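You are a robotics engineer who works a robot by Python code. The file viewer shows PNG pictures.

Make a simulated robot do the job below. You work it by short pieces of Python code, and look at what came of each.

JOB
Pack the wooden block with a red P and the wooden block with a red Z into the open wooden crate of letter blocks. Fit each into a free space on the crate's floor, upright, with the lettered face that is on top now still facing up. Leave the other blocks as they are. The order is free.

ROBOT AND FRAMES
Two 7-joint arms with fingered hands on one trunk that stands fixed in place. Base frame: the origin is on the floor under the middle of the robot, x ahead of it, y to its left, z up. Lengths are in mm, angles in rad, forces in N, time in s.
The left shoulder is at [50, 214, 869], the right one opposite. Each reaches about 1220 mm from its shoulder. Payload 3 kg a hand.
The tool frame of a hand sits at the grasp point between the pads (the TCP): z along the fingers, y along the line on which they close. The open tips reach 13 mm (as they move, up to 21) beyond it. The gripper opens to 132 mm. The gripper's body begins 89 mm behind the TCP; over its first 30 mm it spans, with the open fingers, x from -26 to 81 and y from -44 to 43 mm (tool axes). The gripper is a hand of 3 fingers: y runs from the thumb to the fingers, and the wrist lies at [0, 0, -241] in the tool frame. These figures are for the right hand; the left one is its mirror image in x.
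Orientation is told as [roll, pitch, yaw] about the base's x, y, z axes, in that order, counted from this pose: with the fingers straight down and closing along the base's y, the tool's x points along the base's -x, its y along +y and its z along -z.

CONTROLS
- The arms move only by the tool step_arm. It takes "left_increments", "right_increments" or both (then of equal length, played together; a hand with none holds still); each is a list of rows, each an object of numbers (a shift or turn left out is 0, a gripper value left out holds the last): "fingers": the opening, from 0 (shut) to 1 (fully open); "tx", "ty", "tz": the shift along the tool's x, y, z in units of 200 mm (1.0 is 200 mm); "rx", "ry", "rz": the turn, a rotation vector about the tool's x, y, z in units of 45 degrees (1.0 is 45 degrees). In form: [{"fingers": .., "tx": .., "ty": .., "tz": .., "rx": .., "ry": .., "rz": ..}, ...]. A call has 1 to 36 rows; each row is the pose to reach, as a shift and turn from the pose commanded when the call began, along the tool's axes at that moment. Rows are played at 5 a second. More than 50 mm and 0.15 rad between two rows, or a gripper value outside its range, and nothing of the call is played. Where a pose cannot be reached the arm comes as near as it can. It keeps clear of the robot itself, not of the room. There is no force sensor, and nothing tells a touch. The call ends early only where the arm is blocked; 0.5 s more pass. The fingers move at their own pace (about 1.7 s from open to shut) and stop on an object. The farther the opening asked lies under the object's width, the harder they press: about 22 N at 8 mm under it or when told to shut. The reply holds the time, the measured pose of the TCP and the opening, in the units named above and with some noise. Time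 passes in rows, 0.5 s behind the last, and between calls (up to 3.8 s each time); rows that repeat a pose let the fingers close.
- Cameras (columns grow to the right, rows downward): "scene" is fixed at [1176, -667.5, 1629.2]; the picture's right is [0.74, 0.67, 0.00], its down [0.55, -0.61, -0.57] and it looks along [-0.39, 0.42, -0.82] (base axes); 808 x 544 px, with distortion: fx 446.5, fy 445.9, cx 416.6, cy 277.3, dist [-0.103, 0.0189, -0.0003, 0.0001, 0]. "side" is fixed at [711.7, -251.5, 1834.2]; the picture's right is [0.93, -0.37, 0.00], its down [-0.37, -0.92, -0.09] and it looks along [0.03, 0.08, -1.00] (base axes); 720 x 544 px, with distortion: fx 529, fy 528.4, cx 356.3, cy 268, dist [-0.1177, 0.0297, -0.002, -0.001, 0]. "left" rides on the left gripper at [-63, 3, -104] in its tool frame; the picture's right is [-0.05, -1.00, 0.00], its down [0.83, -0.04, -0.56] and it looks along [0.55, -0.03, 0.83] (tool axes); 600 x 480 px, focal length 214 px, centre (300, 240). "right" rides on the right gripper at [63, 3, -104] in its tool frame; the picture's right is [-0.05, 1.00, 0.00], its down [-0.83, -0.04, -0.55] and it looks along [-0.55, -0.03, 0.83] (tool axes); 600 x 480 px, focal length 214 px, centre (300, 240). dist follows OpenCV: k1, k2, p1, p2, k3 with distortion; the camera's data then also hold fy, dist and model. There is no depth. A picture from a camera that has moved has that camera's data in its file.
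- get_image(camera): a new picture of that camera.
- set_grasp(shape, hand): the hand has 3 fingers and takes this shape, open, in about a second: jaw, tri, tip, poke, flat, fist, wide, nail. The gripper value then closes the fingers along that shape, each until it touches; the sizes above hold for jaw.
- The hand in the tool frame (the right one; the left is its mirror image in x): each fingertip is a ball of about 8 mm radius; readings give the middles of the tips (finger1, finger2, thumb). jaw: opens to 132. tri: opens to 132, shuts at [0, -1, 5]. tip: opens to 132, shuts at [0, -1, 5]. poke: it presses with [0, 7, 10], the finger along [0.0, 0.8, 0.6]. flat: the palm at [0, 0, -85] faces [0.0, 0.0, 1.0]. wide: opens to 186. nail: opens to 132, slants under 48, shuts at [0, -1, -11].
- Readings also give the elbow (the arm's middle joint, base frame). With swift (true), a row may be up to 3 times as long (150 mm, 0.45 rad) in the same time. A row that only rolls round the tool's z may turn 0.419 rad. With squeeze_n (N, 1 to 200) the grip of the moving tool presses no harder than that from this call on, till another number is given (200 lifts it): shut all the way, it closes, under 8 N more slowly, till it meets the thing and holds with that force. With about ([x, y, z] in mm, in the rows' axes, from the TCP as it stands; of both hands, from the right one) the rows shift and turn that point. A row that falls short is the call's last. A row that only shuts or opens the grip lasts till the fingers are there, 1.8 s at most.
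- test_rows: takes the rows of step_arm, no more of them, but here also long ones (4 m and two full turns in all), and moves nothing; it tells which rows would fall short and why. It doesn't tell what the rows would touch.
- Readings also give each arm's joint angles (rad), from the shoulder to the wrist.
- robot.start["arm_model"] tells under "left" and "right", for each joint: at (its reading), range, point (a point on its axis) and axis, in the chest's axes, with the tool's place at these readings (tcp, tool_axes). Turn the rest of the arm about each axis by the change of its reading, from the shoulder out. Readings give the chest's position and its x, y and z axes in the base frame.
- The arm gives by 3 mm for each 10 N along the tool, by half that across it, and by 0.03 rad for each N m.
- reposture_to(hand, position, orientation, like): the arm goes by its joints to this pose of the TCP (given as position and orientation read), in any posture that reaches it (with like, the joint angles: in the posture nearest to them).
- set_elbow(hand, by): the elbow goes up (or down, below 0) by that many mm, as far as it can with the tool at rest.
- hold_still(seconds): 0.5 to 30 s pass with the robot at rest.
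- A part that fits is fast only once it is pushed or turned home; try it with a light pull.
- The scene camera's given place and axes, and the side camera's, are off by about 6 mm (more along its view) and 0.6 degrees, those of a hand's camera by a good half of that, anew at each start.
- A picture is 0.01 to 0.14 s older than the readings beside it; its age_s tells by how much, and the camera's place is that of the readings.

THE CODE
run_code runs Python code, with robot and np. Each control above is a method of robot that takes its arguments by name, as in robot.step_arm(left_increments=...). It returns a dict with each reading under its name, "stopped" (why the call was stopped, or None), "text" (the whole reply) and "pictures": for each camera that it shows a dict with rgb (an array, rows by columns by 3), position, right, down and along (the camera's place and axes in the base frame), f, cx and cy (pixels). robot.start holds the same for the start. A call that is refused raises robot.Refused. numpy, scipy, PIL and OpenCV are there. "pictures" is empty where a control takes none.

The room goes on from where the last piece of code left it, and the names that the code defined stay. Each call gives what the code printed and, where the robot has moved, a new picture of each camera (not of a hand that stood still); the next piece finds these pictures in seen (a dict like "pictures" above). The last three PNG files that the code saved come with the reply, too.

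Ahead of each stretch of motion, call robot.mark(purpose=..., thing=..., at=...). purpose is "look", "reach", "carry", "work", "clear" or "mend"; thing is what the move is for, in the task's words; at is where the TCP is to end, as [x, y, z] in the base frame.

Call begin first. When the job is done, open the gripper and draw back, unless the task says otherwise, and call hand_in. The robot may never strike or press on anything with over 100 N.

Request:
begin()

```text
The code runs in /workdir/runs/start0.
t: 0.0
left_position: [520.5, 111.6, 1043.8]
left_orientation: [0.0, 0.0, -0.201]
left_finger_gap: 131.6
left_shape: jaw
left_fingertips: [[-11.5, 74.5, 4.9], [11.9, 74.1, 5.0], [0.0, -74.4, 3.4]]
left_joint angles: [-0.223, 0.079, 0.01, 0.396, -0.021, 0.44, 1.593]
left_elbow: [300.1, 163.1, 1437.5]
right_position: [537.4, -329.1, 1069.8]
right_orientation: [-0.001, 0.001, -0.201]
right_finger_gap: 132.0
right_shape: jaw
right_fingertips: [[11.6, 74.5, 4.7], [-12.1, 73.8, 5.0], [-0.3, -75.3, 3.7]]
right_joint angles: [0.075, 0.087, 0.126, 0.356, -0.244, 0.483, -1.482]
right_elbow: [302.9, -302.5, 1437.8]
chest position: [-0.5, 0.8, 954.0]
chest axes: [[1.0, 0.0, 0.0], [0.0, 1.0, 0.0], [0.0, 0.0, 1.0]]
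at 0 s; pictures: scene, right, left, side
```

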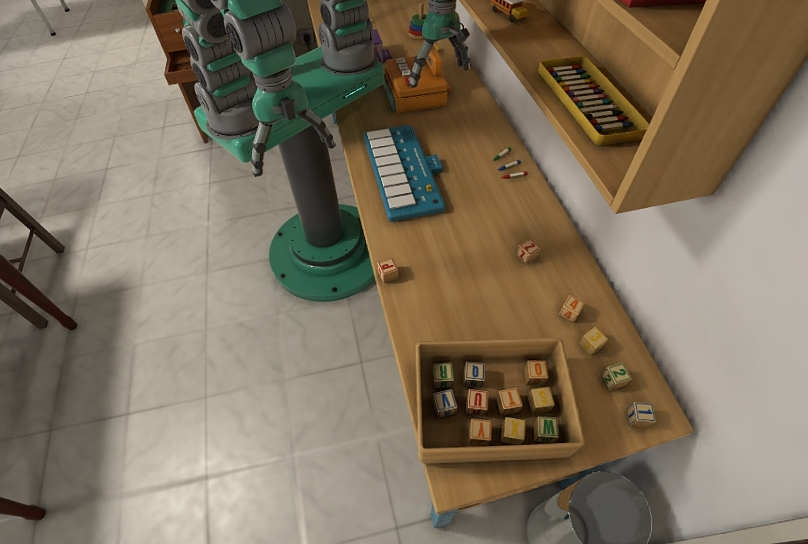

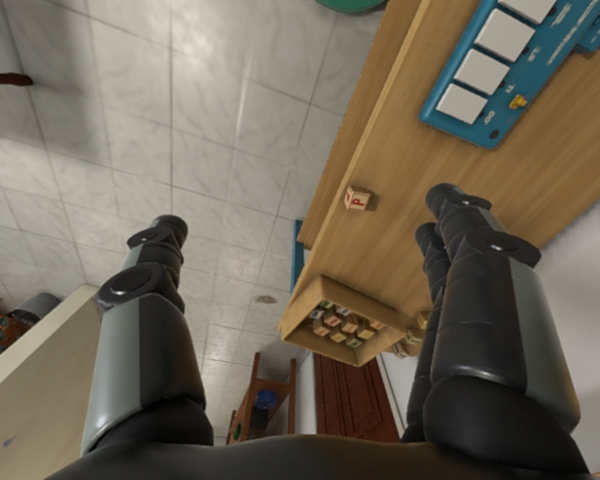

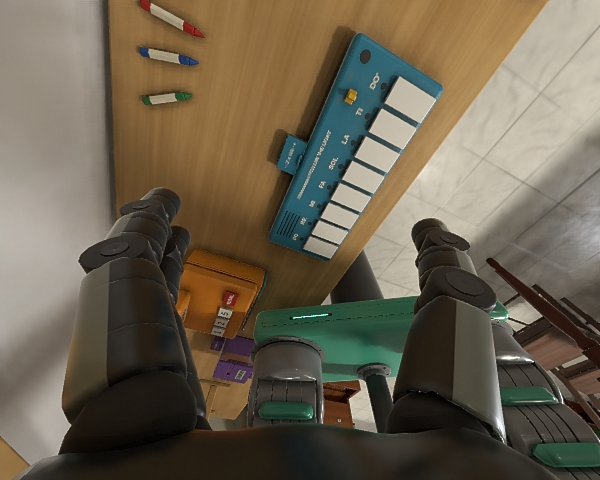

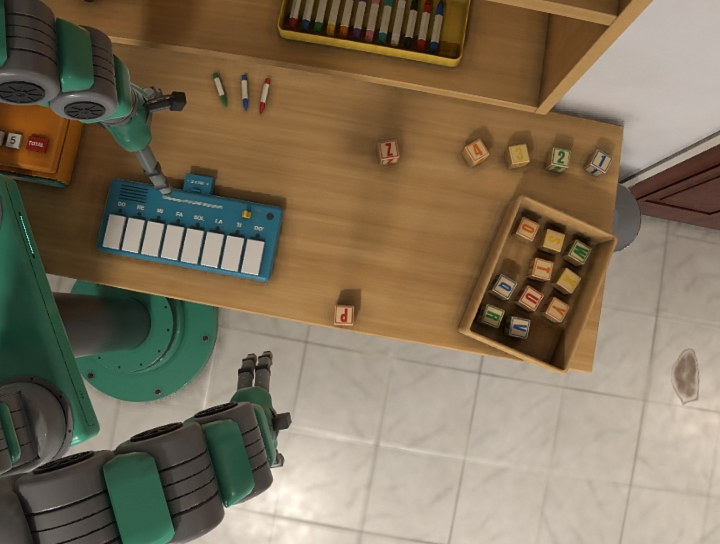

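```python
import numpy as np, cv2
from PIL import Image
S=robot.start
print(S.keys())
for k,p in S['pictures'].items():
    print(k,{a:(b if a!='rgb' else b.shape) for a,b in p.items()})
print(S['arm_model'])
def crop(p,box,s,name):
    im=Image.fromarray(p['rgb']).crop(box); im=im.resize((im.width*s,im.height*s),Image.BICUBIC); im.save(name)
crop(S['pictures']['side'],(440,180,640,380),5,'a.png')
crop(S['pictures']['scene'],(400,320,600,480),5,'b.png')
crop(S['pictures']['side'],(300,110,440,350),5,'c.png')
```

```text
dict_keys(['stopped', 'text', 't', 'left_position', 'left_orientation', 'left_finger_gap', 'left_shape', 'left_fingertips', 'left_joint angles', 'left_elbow', 'right_position', 'right_orientation', 'right_finger_gap', 'right_shape', 'right_fingertips', 'right_joint angles', 'right_elbow', 'chest position', 'chest axes', 'pictures', 'arm_model'])
scene {'position': array([1176. , -667.5, 1629.2]), 'right': array([0.7391, 0.6736, 0.    ]), 'down': array([ 0.5521, -0.6057, -0.573 ]), 'along': array([-0.386 ,  0.4235, -0.8196]), 'f': 446.5, 'cx': 416.6, 'cy': 277.3, 'fy': 445.9, 'dist': array([-1.03e-01,  1.89e-02, -3.00e-04,  1.00e-04,  0.00e+00]), 'model': 'radial', 'age_s': 0.032, 'rgb': (544, 808, 3)}
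right {'position': array([ 475.7, -313.5, 1172.6]), 'right': array([ 2.502e-01,  9.681e-01, -6.000e-04]), 'down': array([ 0.8057, -0.208 ,  0.5546]), 'along': array([ 0.5368, -0.1392, -0.8321]), 'f': 213.7, 'cx': 300.0, 'cy': 240.0, 'age_s': 0.024, 'rgb': (480, 600, 3)}
left {'position': array([ 583.7,  102.5, 1147.8]), 'right': array([-1.465e-01, -9.892e-01,  6.000e-04]), 'down': array([-0.8231,  0.1222,  0.5546]), 'along': array([-0.5487,  0.0808, -0.832 ]), 'f': 213.7, 'cx': 300.0, 'cy': 240.0, 'age_s': 0.038, 'rgb': (480, 600, 3)}
side {'position': array([ 711.7, -251.5, 1834.2]), 'right': array([ 0.9273, -0.3744,  0.    ]), 'down': array([-0.373 , -0.9236, -0.0887]), 'along': array([ 0.0332,  0.0822, -0.9961]), 'f': 529.0, 'cx': 356.3, 'cy': 268.0, 'fy': 528.4, 'dist': array([-0.1177,  0.0297, -0.002 , -0.001 ,  0.    ]), 'model': 'radial', 'age_s': 0.048, 'rgb': (544, 720, 3)}
{'left': {'at': [-0.22393, 0.07784, 0.01012, 0.39671, -0.02025, 0.44035, 1.59383], 'range': [[-2.46091, 2.46091], [-0.41888, 0.64577], [-0.62832, 0.62832], [-0.29671, 0.64577], [-2.86234, 2.86234], [-0.68068, 0.68068], [-3.00197, 3.00197]], 'point': [[50.0, 213.7, -85.0], [67.2, 209.8, 150.4], [101.6, 202.8, 297.8], [299.6, 162.4, 482.9], [371.1, 146.1, 464.2], [521.4, 111.8, 331.3], [521.4, 111.8, 271.3]], 'axis': [[0.0, 0.0, 1.0], [0.6662, 2.9251, 0.0], [-1.897, 0.432, 0.4633], [0.8699, 3.9035, -0.0783], [-0.9448, 0.2155, 0.247], [0.6672, 2.9249, 0.0003], [-0.0002, -0.0001, 1.0]], 'slides': [False, False, False, False, False, False, False], 'tcp': [521.5, 111.8, 89.9], 'tool_axes': [[-0.9798, 0.1998, -0.0002], [0.1998, 0.9798, 0.0001], [0.0002, 0.0001, -1.0]]}, 'right': {'at': [0.07557, 0.08779, 0.12601, 0.35552, -0.24487, 0.48415, -1.48248], 'range': [[-2.46091, 2.46091], [-0.41888, 0.64577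], [-0.62832, 0.62832], [-0.29671, 0.64577], [-2.86234, 2.86234], [-0.68068, 0.68068], [-3.00197, 3.00197]], 'point': [[50.0, -213.8, -85.0], [69.8, -215.3, 150.1], [108.3, -227.7, 295.8], [301.1, -302.5, 483.9], [375.9, -311.0, 474.9], [537.5, -329.3, 357.1], [537.4, -329.3, 297.1]], 'axis': [[0.0, 0.0, -1.0], [0.2267, 2.9914, 0.0], [1.9255, -0.1459, -0.5207], [0.5516, 3.8431, 0.9626], [0.9866, -0.1119, -0.1187], [0.338, 2.9809, 0.0], [-0.0004, 0.0, -1.0]], 'slides': [False, False, False, False, False, False, False], 'tcp': [537.4, -329.3, 115.8], 'tool_axes': [[-0.9798, 0.1998, 0.0004], [0.1998, 0.9798, 0.0], [-0.0004, 0.0, -1.0]]}}
at 0 s; pictures: a.png, b.png, c.png
```

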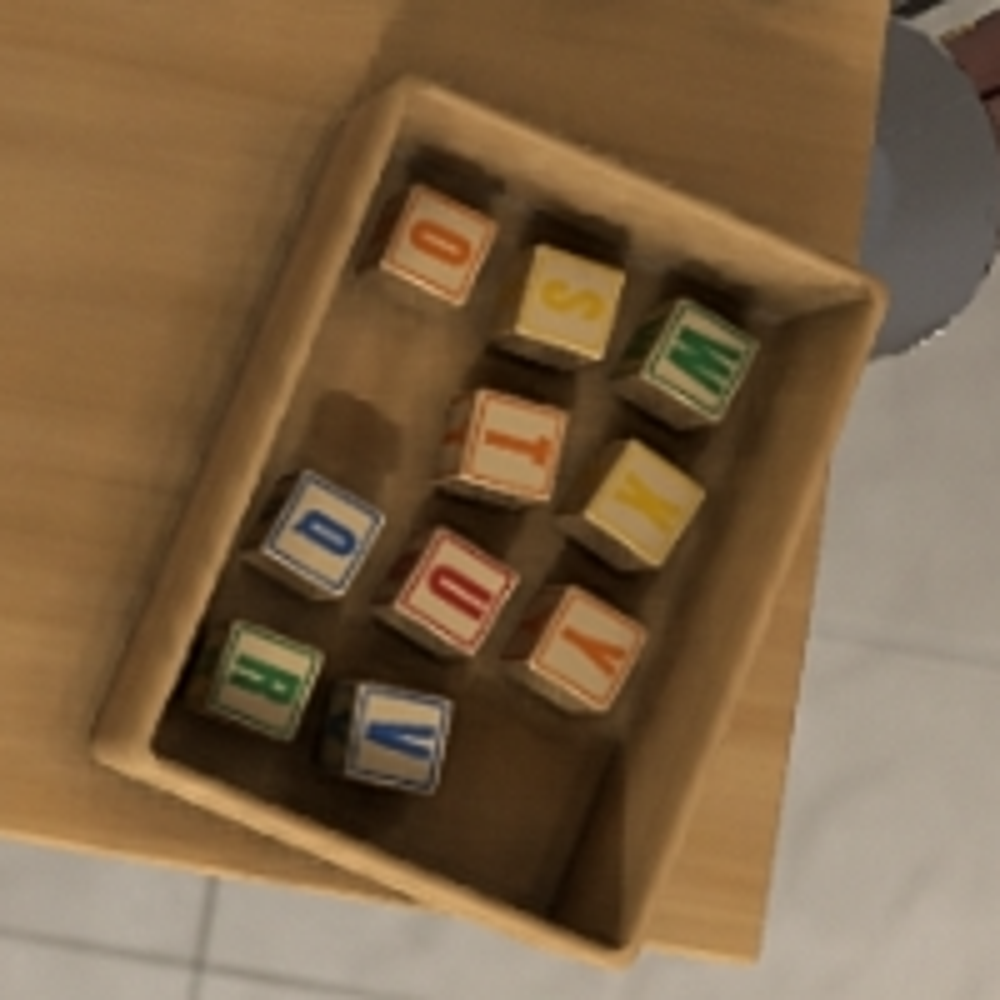

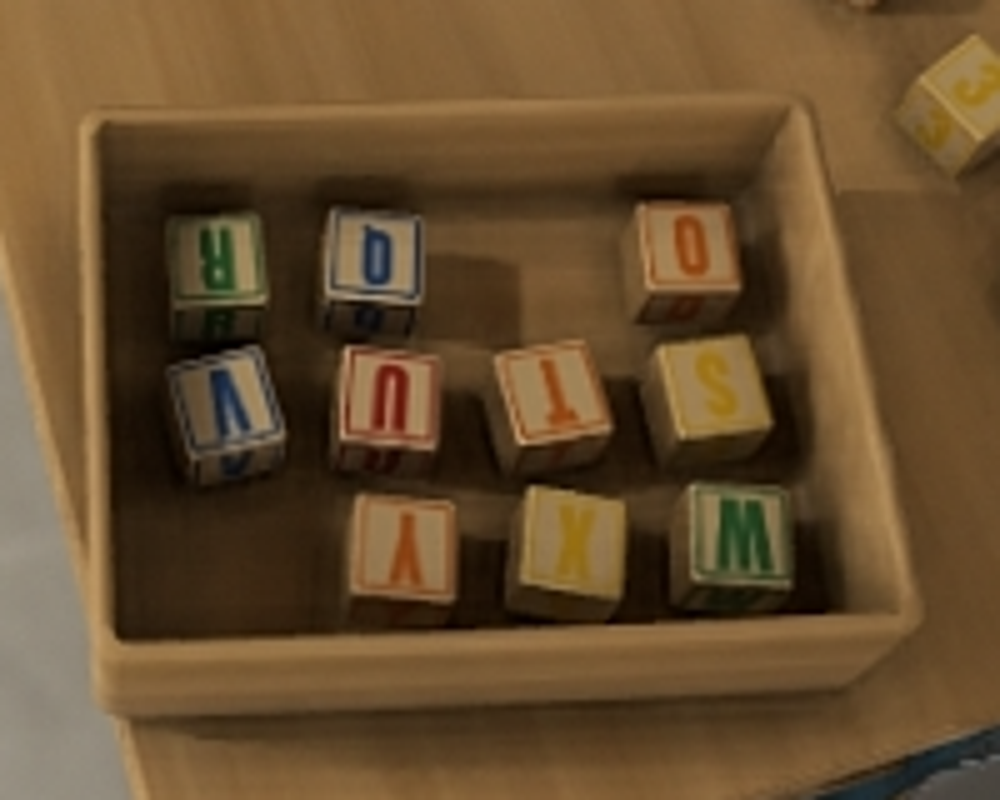

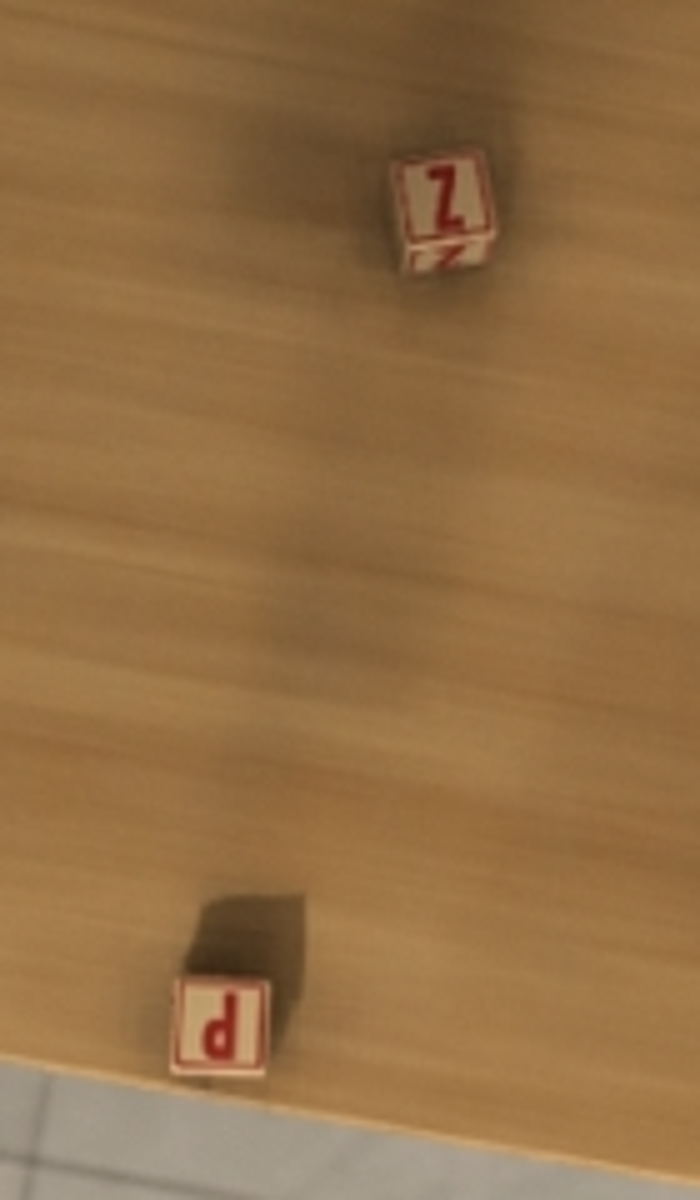

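```python
def avg(cam,n=5):
    ps=[robot.get_image(camera=cam)['pictures'][cam] for i in range(n)]
    p=dict(ps[-1]); p['rgb']=np.mean([q['rgb'].astype(float) for q in ps],0).round().astype(np.uint8)
    return p
def KD(p):
    K=np.array([[p['f'],0,p['cx']],[0,p.get('fy',p['f']),p['cy']],[0,0,1.]])
    return K,np.array(p.get('dist',np.zeros(5)),float)
def Rc(p):
    R=np.array([p['right'],p['down'],p['along']],float)
    u,s,vt=np.linalg.svd(R); return u@vt
def ray(p,uv):
    K,D=KD(p)
    n=cv2.undistortPointsIter(np.array([[uv]],float),K,D,None,None,(3,50,1e-10))[0,0]
    d=Rc(p).T@np.array([n[0],n[1],1.]); return np.array(p['position'],float),d/np.linalg.norm(d)
def onz(p,uv,z):
    o,d=ray(p,uv); return o+d*(z-o[2])/d[2]
def proj(p,X):
    K,D=KD(p); X=np.atleast_2d(np.array(X,float))
    Y=(X-np.array(p['position']))@Rc(p).T
    return cv2.projectPoints(Y,np.zeros(3),np.zeros(3),K,D)[0][:,0]
def tri(obs):
    A=np.zeros((3,3));b=np.zeros(3);rs=[ray(p,uv) for p,uv in obs]
    for o,d in rs:
        M=np.eye(3)-np.outer(d,d);A+=M;b+=M@o
    X=np.linalg.solve(A,b)
    return X,[round(float(np.linalg.norm(np.cross(X-o,d))),1) for o,d in rs]
def crop(p,box,s,name,gain=1.0):
    im=Image.fromarray(np.clip(p['rgb']*float(gain),0,255).astype(np.uint8)).crop(box); im=im.resize((im.width*s,im.height*s),Image.BICUBIC); 
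    if name: im.save(name)
    return im
sc=avg('scene');sd=avg('side');r0=avg('right');l0=avg('left')
ims=[crop(sc,(368,250,408,290),12,None,1.3),crop(sd,(325,295,365,335),12,None,1.3),crop(r0,(338,178,378,218),12,None,1.3),crop(sc,(508,232,548,272),12,None,1.3),crop(sd,(368,132,408,172),12,None,1.3)]
W=Image.new('RGB',(1440,960))
for i,im in enumerate(ims): W.paste(im,((i%3)*480,(i//3)*480))
W.save('a.png')
crop(r0,(270,260,440,380),6,'b.png',1.4)
```

```text
at 0 s; pictures: a.png, b.png
```

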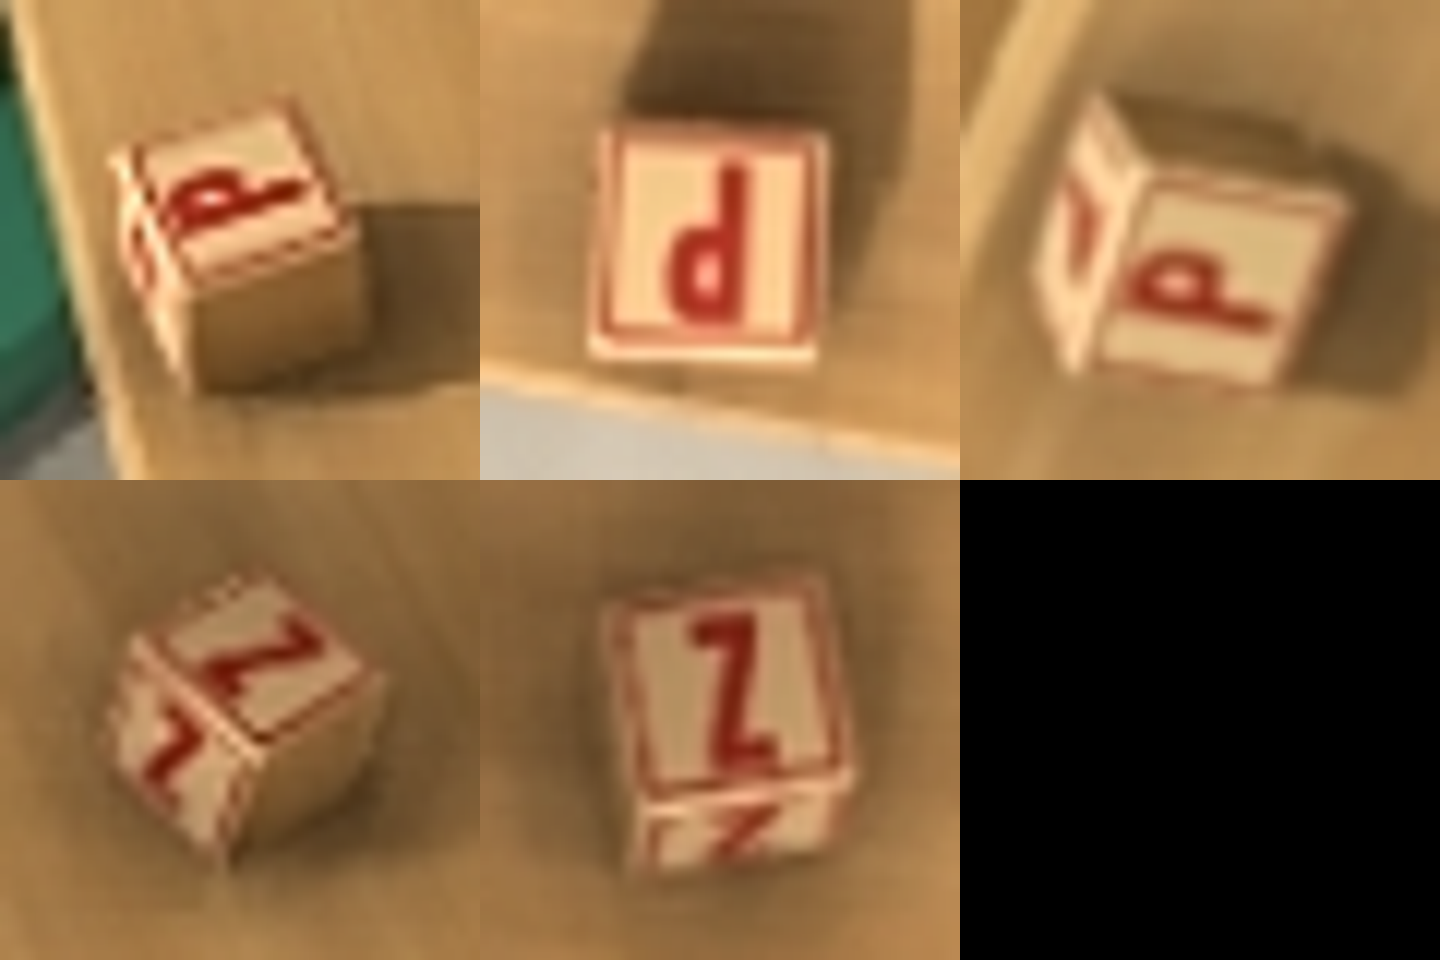

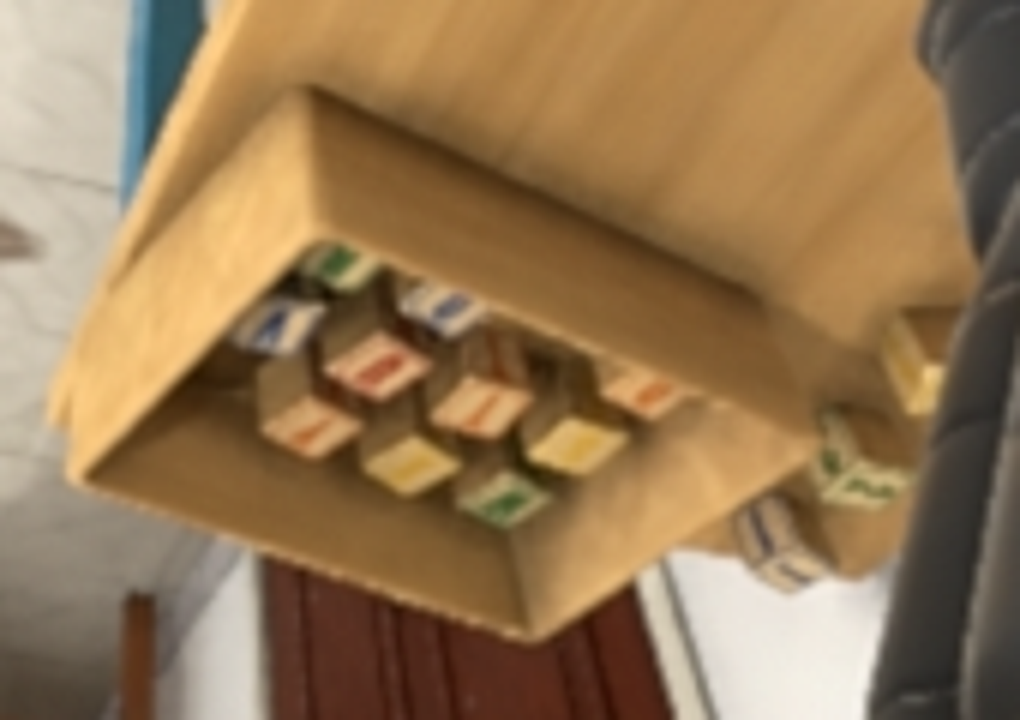

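```python
def U(x0,y0,s,X,Y): return (x0+X/s,y0+Y/s)
np.set_printoptions(precision=1,suppress=True)
# P top corners: scene, side, right
Psc=[(112,157),(288,98),(362,232),(187,298)]
Psd=[(590-480,345),(598-480,122),(830-480,130),(820-480,352)]
Pr=[(1143-960,163),(1350-960,200),(1283-960,393),(1083-960,372)]
for a,b,c in zip(Psc,Psd,Pr):
    o=[(sc,U(368,250,12,*a)),(sd,U(325,295,12,*b)),(r0,U(338,178,12,*c))]
    print('P',tri(o),tri(o[:2]),tri(o[1:]))
Zsc=[(135,640-480),(255,565-480),(387,678-480),(262,757-480)]
Zsd=[(637-480,812-480),(602-480,600-480),(822-480,570-480),(857-480,778-480)]
for a,b in zip(Zsc,Zsd):
    print('Z',tri([(sc,U(508,232,12,*a)),(sd,U(368,132,12,*b))]))
B={'R':((216,257),(263,680),(340,265)),'Q':((376,254),(322,533),None),'O':((689,246),(438,245),None),'V':((226,400),(398,738),(282,328)),'U':((389,395),(456,590),(378,368)),'T':((553,392),(520,447),(480,408)),'S':((714,386),(571,303),(577,445)),'Y':((406,548),(586,648),(312,428)),'X':((574,543),(643,503),(411,467)),'W':((741,534),(702,360),(505,500))}
for k,(a,b,c) in B.items():
    o=[(sc,U(400,320,5,*a)),(sd,U(440,180,5,*b))]
    print(k,tri(o), tri(o+[(r0,U(270,260,6,*c))]) if c else '')
rim={'Rc':((92,117),(105,750),(320,228)),'Oc':((797,103),(412,85),(812,440)),'Wc':((912,618),(880,292),(535,635)),'Fc':((108,650),(628,957),(76,480))}
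for k,(a,b,c) in rim.items():
    o=[(sc,U(400,320,5,*a)),(sd,U(440,180,5,*b))]
    print(k,tri(o), tri(o+[(r0,U(270,260,6,*c))]) if c else '')
```

```text
P (array([ 661.6, -248.5,  749.6]), [1.9, 3.0, 2.1]) (array([ 664.2, -250.3,  755.6]), [1.3, 1.3]) (array([ 662.2, -249.1,  745.4]), [2.2, 2.2])
P (array([ 677.4, -213.8,  749.5]), [2.4, 2.8, 1.8]) (array([ 679.7, -215.4,  755.3]), [1.7, 1.7]) (array([ 677.6, -214.6,  746.2]), [1.9, 1.9])
P (array([ 712.7, -228.9,  749.5]), [2.9, 4.1, 2.7]) (array([ 715.9, -231.3,  758.1]), [1.8, 1.8]) (array([ 713.8, -229.7,  744. ]), [2.9, 2.9])
P (array([ 698. , -263.9,  750.2]), [2.2, 3.2, 2.0]) (array([ 700.2, -265.6,  756. ]), [1.8, 1.8]) (array([ 698.3, -264.7,  747.2]), [2.3, 2.3])
Z (array([885.2,  34. , 748.6]), [3.9, 3.9])
Z (array([893.2,  71.3, 747.4]), [2.2, 2.2])
Z (array([931.7,  61.9, 749.5]), [3.0, 3.0])
Z (array([923.4,  25.1, 749.8]), [3.9, 3.9])
R (array([ 968.6, -358.3,  761. ]), [0.2, 0.2]) (array([ 968.9, -360.2,  766.3]), [1.2, 2.8, 2.7])
Q (array([1016.3, -311.9,  758.1]), [0.9, 0.9]) 
O (array([1111.8, -219.7,  754.5]), [1.6, 1.6]) 
V (array([1011.6, -401.9,  759.7]), [0.0, 0.0]) (array([1011.8, -401.4,  762.9]), [1.5, 1.1, 1.9])
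U (array([1058.7, -355.6,  757.5]), [0.0, 0.0]) (array([1058.6, -357.1,  761.5]), [0.7, 2.1, 2.0])
T (array([1107.5, -311.1,  758.9]), [0.4, 0.4]) (array([1107.3, -311.8,  760.8]), [0.6, 0.9, 0.7])
S (array([1154.7, -263.8,  754.3]), [1.1, 1.1]) (array([1154.1, -265. ,  759.7]), [1.5, 2.4, 1.3])
Y (array([1101.8, -399.1,  754. ]), [0.2, 0.2]) (array([1101.3, -400.5,  760.6]), [1.3, 2.8, 2.1])
X (array([1149.8, -353.1,  752. ]), [0.4, 0.4]) (array([1148.8, -354.8,  761. ]), [1.9, 3.5, 2.2])
W (array([1197.5, -307.4,  754.4]), [0.7, 0.7]) (array([1196.6, -308.7,  760.4]), [1.4, 2.4, 1.4])
Rc (array([ 894.2, -355.8,  786.4]), [2.1, 2.1]) (array([ 896.4, -359.2,  801.7]), [4.2, 6.9, 4.5])
Oc (array([1112.9, -157.1,  796.8]), [1.6, 1.6]) (array([1112.6, -158. ,  800.1]), [1.6, 2.2, 0.9])
Wc (array([1262.5, -308. ,  793.8]), [1.1, 1.1]) (array([1260.5, -309.3,  802.8]), [2.5, 3.4, 2.3])
Fc (array([1050.7, -513.2,  802. ]), [2.3, 2.3]) (array([1050.3, -514.1,  804.2]), [1.5, 3.4, 2.0])
at 0 s; pictures: none, as the robot has not moved
```

```python
print('shelf corner',tri([(sc,(617,212)),(sd,(541,113))]))
print('tray corner',tri([(sc,(598,144)),(sd,(459,65))]))
for uv in [(541,113),(400,85),(300,68),(200,52)]:
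    print(uv,onz(sd,uv,tri([(sc,(617,212)),(sd,(541,113))])[0][2]))
crop(sd,(80,0,680,260),2,'a.png',1.3)
crop(sc,(220,60,360,200),7,'b.png',1.5)
crop(sd,(100,60,220,210),7,'c.png',1.5)
```

```text
shelf corner (array([1079. ,  -76.9, 1097.9]), [5.4, 5.4])
tray corner (array([ 981.7,   22.7, 1127.3]), [3.2, 3.2])
(541, 113) [1073.9  -80.4 1097.9]
(400, 85) [ 896.2   34.5 1097.9]
(300, 68) [ 770.2  114.2 1097.9]
(200, 52) [ 641.3  196.5 1097.9]
at 0 s; pictures: a.png, b.png, c.png
```

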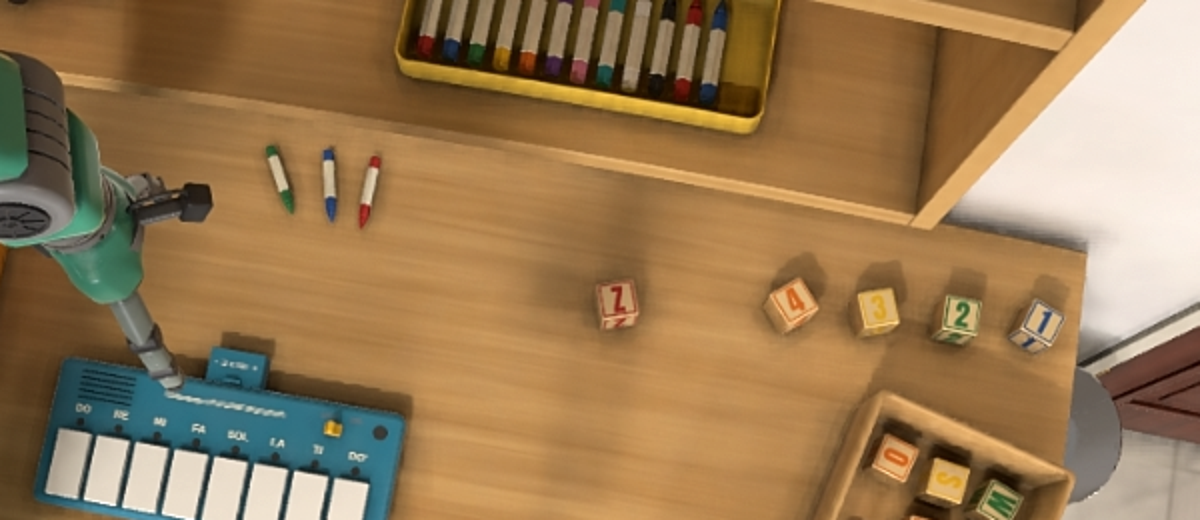

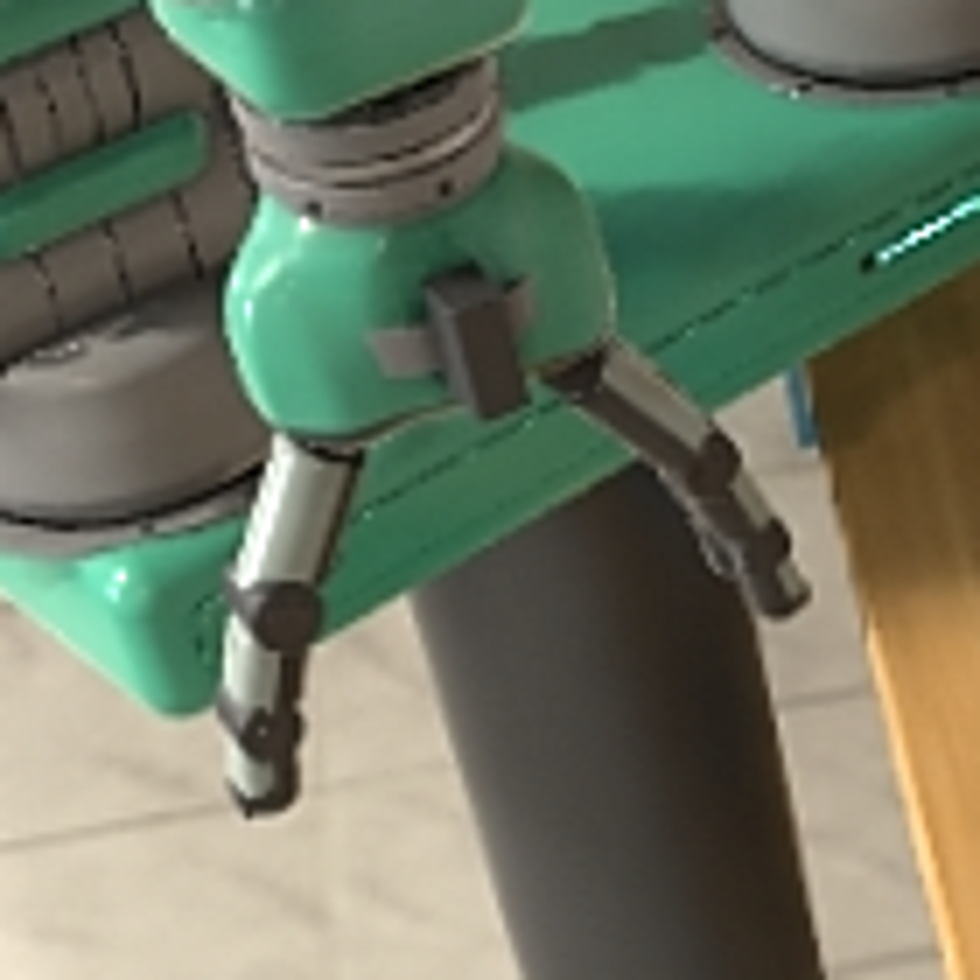

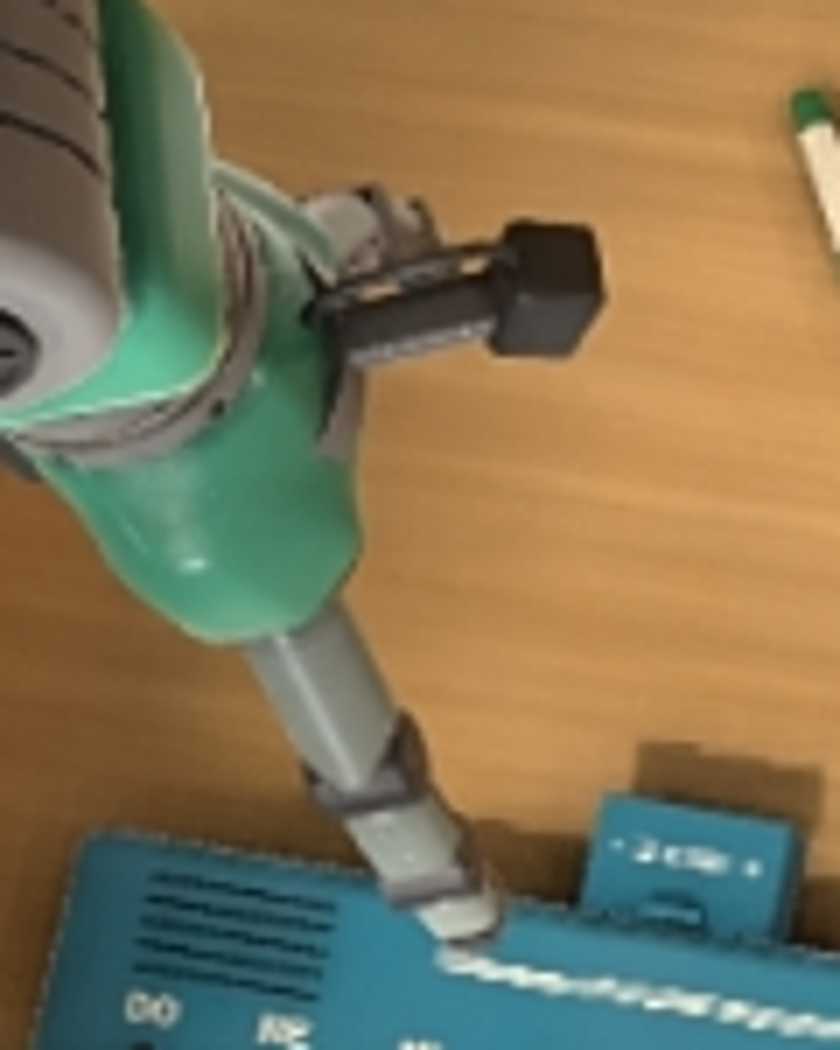

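```python
from scipy.spatial.transform import Rotation as Rot, Slerp
R0=np.diag([-1.,1,-1])
def ori(rpy): return Rot.from_euler('xyz',rpy).as_matrix()@R0
def rpy(R): return Rot.from_matrix(R@R0).as_euler('xyz')
def pose(yaw,tilt=0,side=0):
    # tilt>0: wrist leans toward tool +x (camera side); side>0: wrist leans toward tool +y
    return ori([0,0,np.radians(yaw)])@Rot.from_rotvec([0,-np.radians(tilt),0]).as_matrix()@Rot.from_rotvec([np.radians(side),0,0]).as_matrix()
print(-pose(0,20)[:,2]*100, -pose(0,0,20)[:,2]*100)
cmd={'p':np.array([537.4,-329.3,1069.8]),'R':ori([0,0,-0.201])}
def mkrows(wps):
    rows=[]
    for p,R,g in wps:
        t=cmd['R'].T@(np.array(p,float)-cmd['p'])/200
        r=Rot.from_matrix(cmd['R'].T@R).as_rotvec()/(np.pi/4)
        row=dict(tx=float(t[0]),ty=float(t[1]),tz=float(t[2]),rx=float(r[0]),ry=float(r[1]),rz=float(r[2]))
        if g is not None: row['fingers']=float(g)
        rows.append(row)
    return rows
def test(wps): 
    r=robot.test_rows(right_increments=mkrows(wps)); return r['text']
print(test([((687,-239,830),pose(-23),None),((687,-239,745),pose(-23),None),((750,-245,860),pose(-30),None),((1064,-266,870),pose(-46),None),((1064,-266,750),pose(-46),None)]))
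for t in (10,15,20):
  print(t,test([((850,-50,830),pose(77,t),None),((908,48,745),pose(77,t),None),((880,-50,860),pose(50,t),None),((1055,-445,870),pose(-46,t),None),((1055,-445,750),pose(-46,t),None)]))
```

```text
[-34.2  -0.   94. ] [-0.  34.2 94. ]
right hand would fall short: row 4, 5 (row 4: joint 6 at its end (1 is at the shoulder); short by 217.0 mm and 0.192 rad; no clear posture reaches the last pose from here)
right fingertips at the last pose, as now bent (base frame): [[1109.0, -206.0, 745.0], [1125.0, -223.0, 745.0], [1010.0, -318.0, 746.0]]
10 right hand would fall short: row 2, 3, 4, 5 (row 2: the arm can't take that pose from this posture; short by 123.0 mm and 0.0 rad; no clear posture reaches the last pose from here)
right fingertips at the last pose, as now bent (base frame): [[1100.0, -386.0, 743.0], [1117.0, -403.0, 747.0], [1001.0, -498.0, 746.0]]
15 right hand would fall short: row 2, 3, 4, 5 (row 2: the arm can't take that pose from this posture; short by 100.0 mm and 0.0 rad; no clear posture reaches the last pose from here)
right fingertips at the last pose, as now bent (base frame): [[1101.0, -386.0, 742.0], [1117.0, -403.0, 748.0], [1002.0, -498.0, 746.0]]
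20 right hand would fall short: row 2, 3, 4, 5 (row 2: the arm can't take that pose from this posture; short by 80.0 mm and 0.0 rad; no clear posture reaches the last pose from here)
right fingertips at the last pose, as now bent (base frame): [[1101.0, -387.0, 741.0], [1117.0, -403.0, 749.0], [1002.0, -498.0, 746.0]]
at 0 s; pictures: scene, side
```

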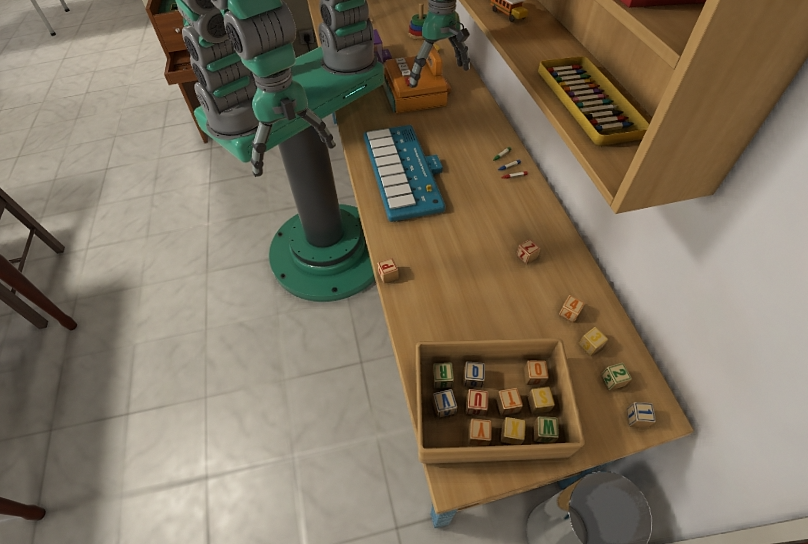

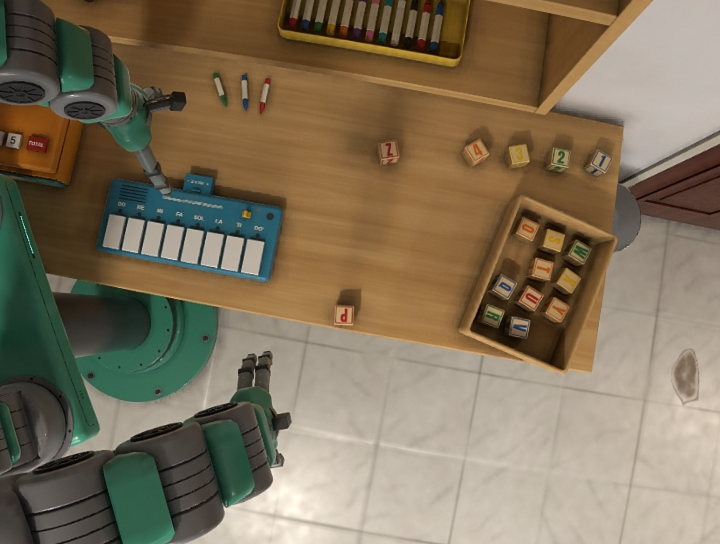

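```python
from scipy.optimize import least_squares
CH=np.array([0,0,954.])
def fk(q,h='right',full=False):
    M=S['arm_model'][h]; R=np.eye(3); t=np.zeros(3); pts=[]
    for i in range(7):
        a=np.array(M['axis'][i]);p=np.array(M['point'][i])
        pts.append(R@p+t+CH)
        Ri=Rot.from_rotvec(a*(q[i]-M['at'][i])).as_matrix()
        t=t+R@(p-Ri@p); R=R@Ri
    P=R@np.array(M['tcp'])+t+CH; Rt=R@np.array(M['tool_axes']).T
    return (P,Rt,np.array(pts)) if full else (P,Rt)
def ik(P,R,h='right',q0=None,w=300,reg=0.0):
    M=S['arm_model'][h]; rg=np.array(M['range']); q0=np.array(M['at'] if q0 is None else q0)
    q0=np.clip(q0,rg[:,0]+1e-4,rg[:,1]-1e-4)
    def f(q):
        p,r=fk(q,h); return np.r_[p-P,w*Rot.from_matrix(r@R.T).as_rotvec(),reg*(q-q0)]
    s=least_squares(f,q0,bounds=(rg[:,0],rg[:,1])); e=f(s.x)
    return s.x,np.linalg.norm(e[:3]),np.linalg.norm(e[3:6])/w
np.set_printoptions(precision=2,suppress=True)
def lean(az,t,yaw):
    # wrist leans by t toward azimuth az
    a=np.radians(az); return Rot.from_rotvec(np.radians(t)*np.array([-np.sin(a),np.cos(a),0])).as_matrix()@pose(yaw)
for name,P in dict(s1=(1064,-266,750),s1h=(1064,-266,850),s2=(1055,-445,750),s2h=(1055,-445,850),Z=(908,48,740)).items():
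    az=np.degrees(np.arctan2(-214-P[1],50-P[0]))
    for t in (0,15,30,40,50,60,70):
        q,e,er=ik(np.array(P,float),lean(az,t,0),w=2000)
        print(name,t,q,round(e,1),round(er,3))
```

```text
s1 0 [-0.    0.45  0.03 -0.01 -0.01  0.6  -1.62] 310.9 0.019
s1 15 [-0.    0.45  0.03 -0.01 -0.01  0.51 -1.62] 251.3 0.014
s1 30 [-0.    0.46  0.03 -0.01 -0.01  0.41 -1.62] 198.6 0.009
s1 40 [-0.    0.47  0.03 -0.01 -0.01  0.35 -1.62] 169.8 0.006
s1 50 [-0.    0.49  0.03 -0.01 -0.    0.27 -1.62] 147.8 0.004
s1 60 [-0.    0.5   0.03 -0.01 -0.    0.2  -1.62] 133.8 0.002
s1 70 [-0.    0.52  0.03 -0.01  0.    0.13 -1.62] 128.8 0.0
s1h 0 [-0.    0.41  0.03 -0.01 -0.02  0.64 -1.63] 304.7 0.018
s1h 15 [-0.    0.42  0.03 -0.01 -0.02  0.55 -1.63] 243.5 0.014
s1h 30 [-0.    0.43  0.03 -0.01 -0.01  0.45 -1.63] 187.6 0.009
s1h 40 [-0.    0.44  0.03 -0.01 -0.01  0.38 -1.63] 155.6 0.007
s1h 50 [-0.    0.45  0.03 -0.01 -0.01  0.31 -1.63] 129.6 0.004
s1h 60 [-0.    0.46  0.03 -0.01 -0.01  0.24 -1.63] 111.1 0.002
s1h 70 [-0.    0.48  0.03 -0.01 -0.    0.17 -1.63] 101.1 0.001
s2 0 [ 0.17  0.44  0.03 -0.01 -0.01  0.6  -1.8 ] 326.5 0.02
s2 15 [ 0.17  0.45  0.03 -0.01 -0.01  0.51 -1.8 ] 266.9 0.015
s2 30 [ 0.17  0.46  0.03 -0.01 -0.01  0.41 -1.8 ] 214.2 0.01
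s2 40 [ 0.17  0.47  0.03 -0.01 -0.01  0.35 -1.8 ] 185.3 0.007
s2 50 [ 0.17  0.49  0.03 -0.01 -0.    0.28 -1.8 ] 163.2 0.004
s2 60 [ 0.17  0.5   0.03 -0.01 -0.    0.2  -1.8 ] 149.1 0.002
s2 70 [ 0.17  0.52  0.03 -0.01  0.    0.13 -1.8 ] 143.8 0.0
s2h 0 [ 0.17  0.41  0.03 -0.01 -0.02  0.64 -1.8 ] 320.3 0.019
s2h 15 [ 0.17  0.42  0.03 -0.01 -0.02  0.55 -1.8 ] 259.2 0.015
s2h 30 [ 0.17  0.42  0.03 -0.01 -0.01  0.45 -1.8 ] 203.3 0.01
s2h 40 [ 0.17  0.43  0.03 -0.01 -0.01  0.38 -1.8 ] 171.4 0.007
s2h 50 [ 0.17  0.45  0.03 -0.01 -0.01  0.31 -1.8 ] 145.3 0.005
s2h 60 [ 0.17  0.46  0.03 -0.01 -0.01  0.24 -1.8 ] 126.7 0.003
s2h 70 [ 0.17  0.48  0.03 -0.01 -0.    0.17 -1.8 ] 116.7 0.001
Z 0 [-0.35  0.45  0.03 -0.01 -0.01  0.6  -1.28] 196.5 0.012
Z 15 [-0.35  0.46  0.03 -0.01 -0.01  0.5  -1.28] 137.1 0.008
Z 30 [-0.35  0.48  0.03 -0.01 -0.01  0.4  -1.28] 85.1 0.004
Z 40 [-0.35  0.49  0.03 -0.01 -0.    0.33 -1.28] 57.2 0.002
Z 50 [-0.35  0.51  0.03 -0.01 -0.    0.26 -1.28] 36.6 0.001
Z 60 [-0.35  0.52  0.03 -0.01  0.    0.18 -1.27] 24.7 0.0
Z 70 [-0.35  0.54  0.03 -0.01 -0.    0.1  -1.27] 22.3 0.0
at 0 s; pictures: none, as the robot has not moved
```

```python
import re
def t1(P,R):
    s=test([(P,R,None)]); return s.split('\n')[0]
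for name,P in dict(s1=(1064,-266,750),s2=(1055,-445,750),Z=(908,48,740)).items():
    az=np.degrees(np.arctan2(-214-P[1],50-P[0]))
    for t in (0,20,30,40,50,60,70,80):
        print(name,t,t1(P,lean(az,t,az-180)))
```

```text
s1 0 right hand would fall short: row 1 (row 1: joint 6 at its end (1 is at the shoulder); short by 263.0 mm and 0.052 rad; no clear posture reaches the last pose from here)
s1 20 right hand would fall short: row 1 (row 1: the arm can't take that pose from this posture; short by 161.0 mm and 0.105 rad; no clear posture reaches the last pose from here; it does with the tool turned by [-0.035, -0.524, 0.0] rad about the base axes)
s1 30 right hand would fall short: row 1 (row 1: the arm can't take that pose from this posture; short by 96.0 mm and 0.07 rad; no clear posture reaches the last pose from here; it does with the tool turned by [-0.035, -0.524, 0.0] rad about the base axes)
s1 40 right hand would fall short: row 1 (row 1: the arm can't take that pose from this posture; short by 32.0 mm and 0.035 rad; no clear posture reaches the last pose from here; it does with the tool turned by [0.14, -0.192, 0.122] rad about the base axes)
s1 50 every row is in reach
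s1 60 every row is in reach
s1 70 every row is in reach
s1 80 every row is in reach
s2 0 right hand would fall short: row 1 (row 1: joint 6 at its end (1 is at the shoulder); short by 280.0 mm and 0.017 rad; no clear posture reaches the last pose from here)
s2 20 right hand would fall short: row 1 (row 1: the arm can't take that pose from this posture; short by 182.0 mm and 0.105 rad; no clear posture reaches the last pose from here)
s2 30 right hand would fall short: row 1 (row 1: the arm can't take that pose from this posture; short by 120.0 mm and 0.105 rad; no clear posture reaches the last pose from here; it does with the tool turned by [-0.122, -0.506, 0.0] rad about the base axes)
s2 40 right hand would fall short: row 1 (row 1: the arm can't take that pose from this posture; short by 56.0 mm and 0.052 rad; no clear posture reaches the last pose from here; it does with the tool turned by [-0.052, -0.262, 0.0] rad about the base axes)
s2 50 right hand would fall short: row 1 (row 1: the arm can't take that pose from this posture; short by 6.0 mm and 0.0 rad; no clear posture reaches the last pose from here; it does with the tool turned by [0.07, -0.209, 0.14] rad about the base axes)
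s2 60 every row is in reach
s2 70 every row is in reach
s2 80 every row is in reach
Z 0 right hand would fall short: row 1 (row 1: the arm can't take that pose from this posture; short by 122.0 mm and 0.087 rad; no clear posture reaches the last pose from here; it does with the tool turned by [0.454, -0.244, 0.0] rad about the base axes)
Z 20 every row is in reach
Z 30 every row is in reach
Z 40 every row is in reach
Z 50 every row is in reach
Z 60 every row is in reach
Z 70 every row is in reach
Z 80 every row is in reach
at 0 s; pictures: scene, side
```

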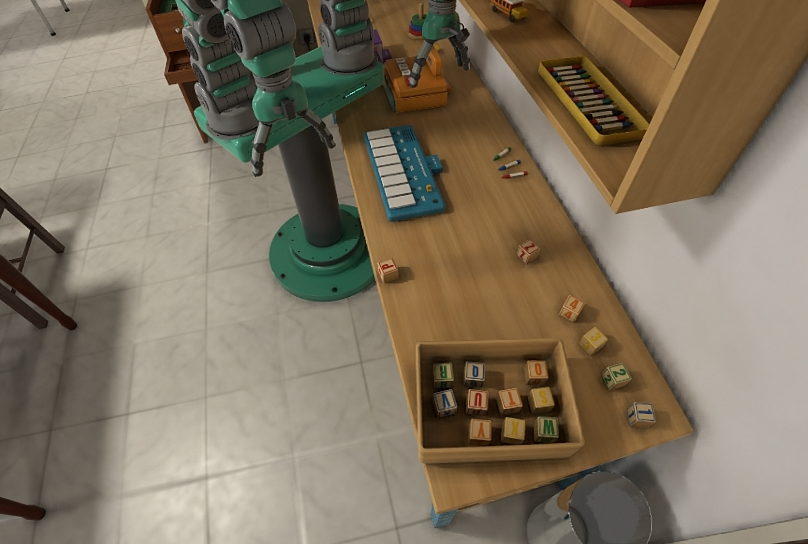

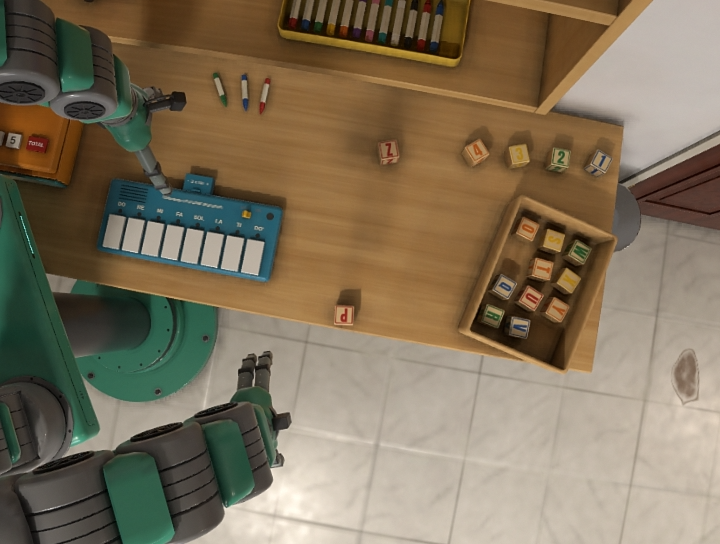

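```python
def Rx(a): c,s=np.cos(a),np.sin(a); return np.array([[1,0,0],[0,c,-s],[0,s,c]])
def Ry(a): c,s=np.cos(a),np.sin(a); return np.array([[c,0,s],[0,1,0],[-s,0,c]])
def Rz(a): c,s=np.cos(a),np.sin(a); return np.array([[c,-s,0],[s,c,0],[0,0,1]])
def chain(q,L,h='right'):
    sg=-1 if h=='right' else 1
    p=np.array([50,sg*213.75,869.]);R=Rz(sg*q[0]);pts=[p];last=[p]
    def go(d):
        nonlocal p
        p=p+R[:,2]*d; pts.append(p)
    for d in (L[0],L[1],L[1]): go(d);R=R@Ry(q[1])
    last.append(p)
    for d in (L[2],L[3]): go(d);R=R@Rx(-sg*q[2])
    last.append(p)
    for d in (L[4],L[5],L[5],L[5]): go(d);R=R@Ry(q[3])
    last.append(p)
    go(L[6]);R=R@Rz(-sg*q[4]);last.append(p)
    for d in (L[7],L[8],L[8]): go(d);R=R@Ry(q[5])
    last.append(p)
    go(60);R=R@Rz(-sg*q[6]);last.append(p)
    go(181.3)
    return p,R@Rz(sg*np.pi/2),np.array(pts),np.array(last)
def f(L):
    e=[]
    for h in('left','right'):
        M=S['arm_model'][h];p,R,pts,last=chain(M['at'],L,h)
        e+=list((last-np.array(M['point'])-CH).ravel())
    return np.r_[e,0.01*(L-76)]
s=least_squares(f,np.ones(9)*76.);LL=s.x;print(LL,np.abs(s.fun).max())
for h in('left','right'):
    M=S['arm_model'][h];p,R,pts,last=chain(M['at'],LL,h);print(p,R.T,M['tool_axes'])
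crop(sc,(405,328,595,473),7,'a.png',1.6)
crop(sd,(450,185,625,380),6,'b.png',1.6)
```

```text
[84.95 75.8  75.7  75.81 75.66 75.79 75.75 65.51 75.73] 0.10488401515656179
[ 521.45  111.77 1044.04] [[-0.98  0.2  -0.  ]
 [ 0.2   0.98 -0.  ]
 [ 0.   -0.   -1.  ]] [[-0.9798, 0.1998, -0.0002], [0.1998, 0.9798, 0.0001], [0.0002, 0.0001, -1.0]]
[ 537.27 -329.25 1069.77] [[ 0.98 -0.2  -0.  ]
 [-0.2  -0.98  0.  ]
 [-0.    0.   -1.  ]] [[-0.9798, 0.1998, 0.0004], [0.1998, 0.9798, 0.0], [-0.0004, 0.0, -1.0]]
at 0 s; pictures: a.png, b.png
```

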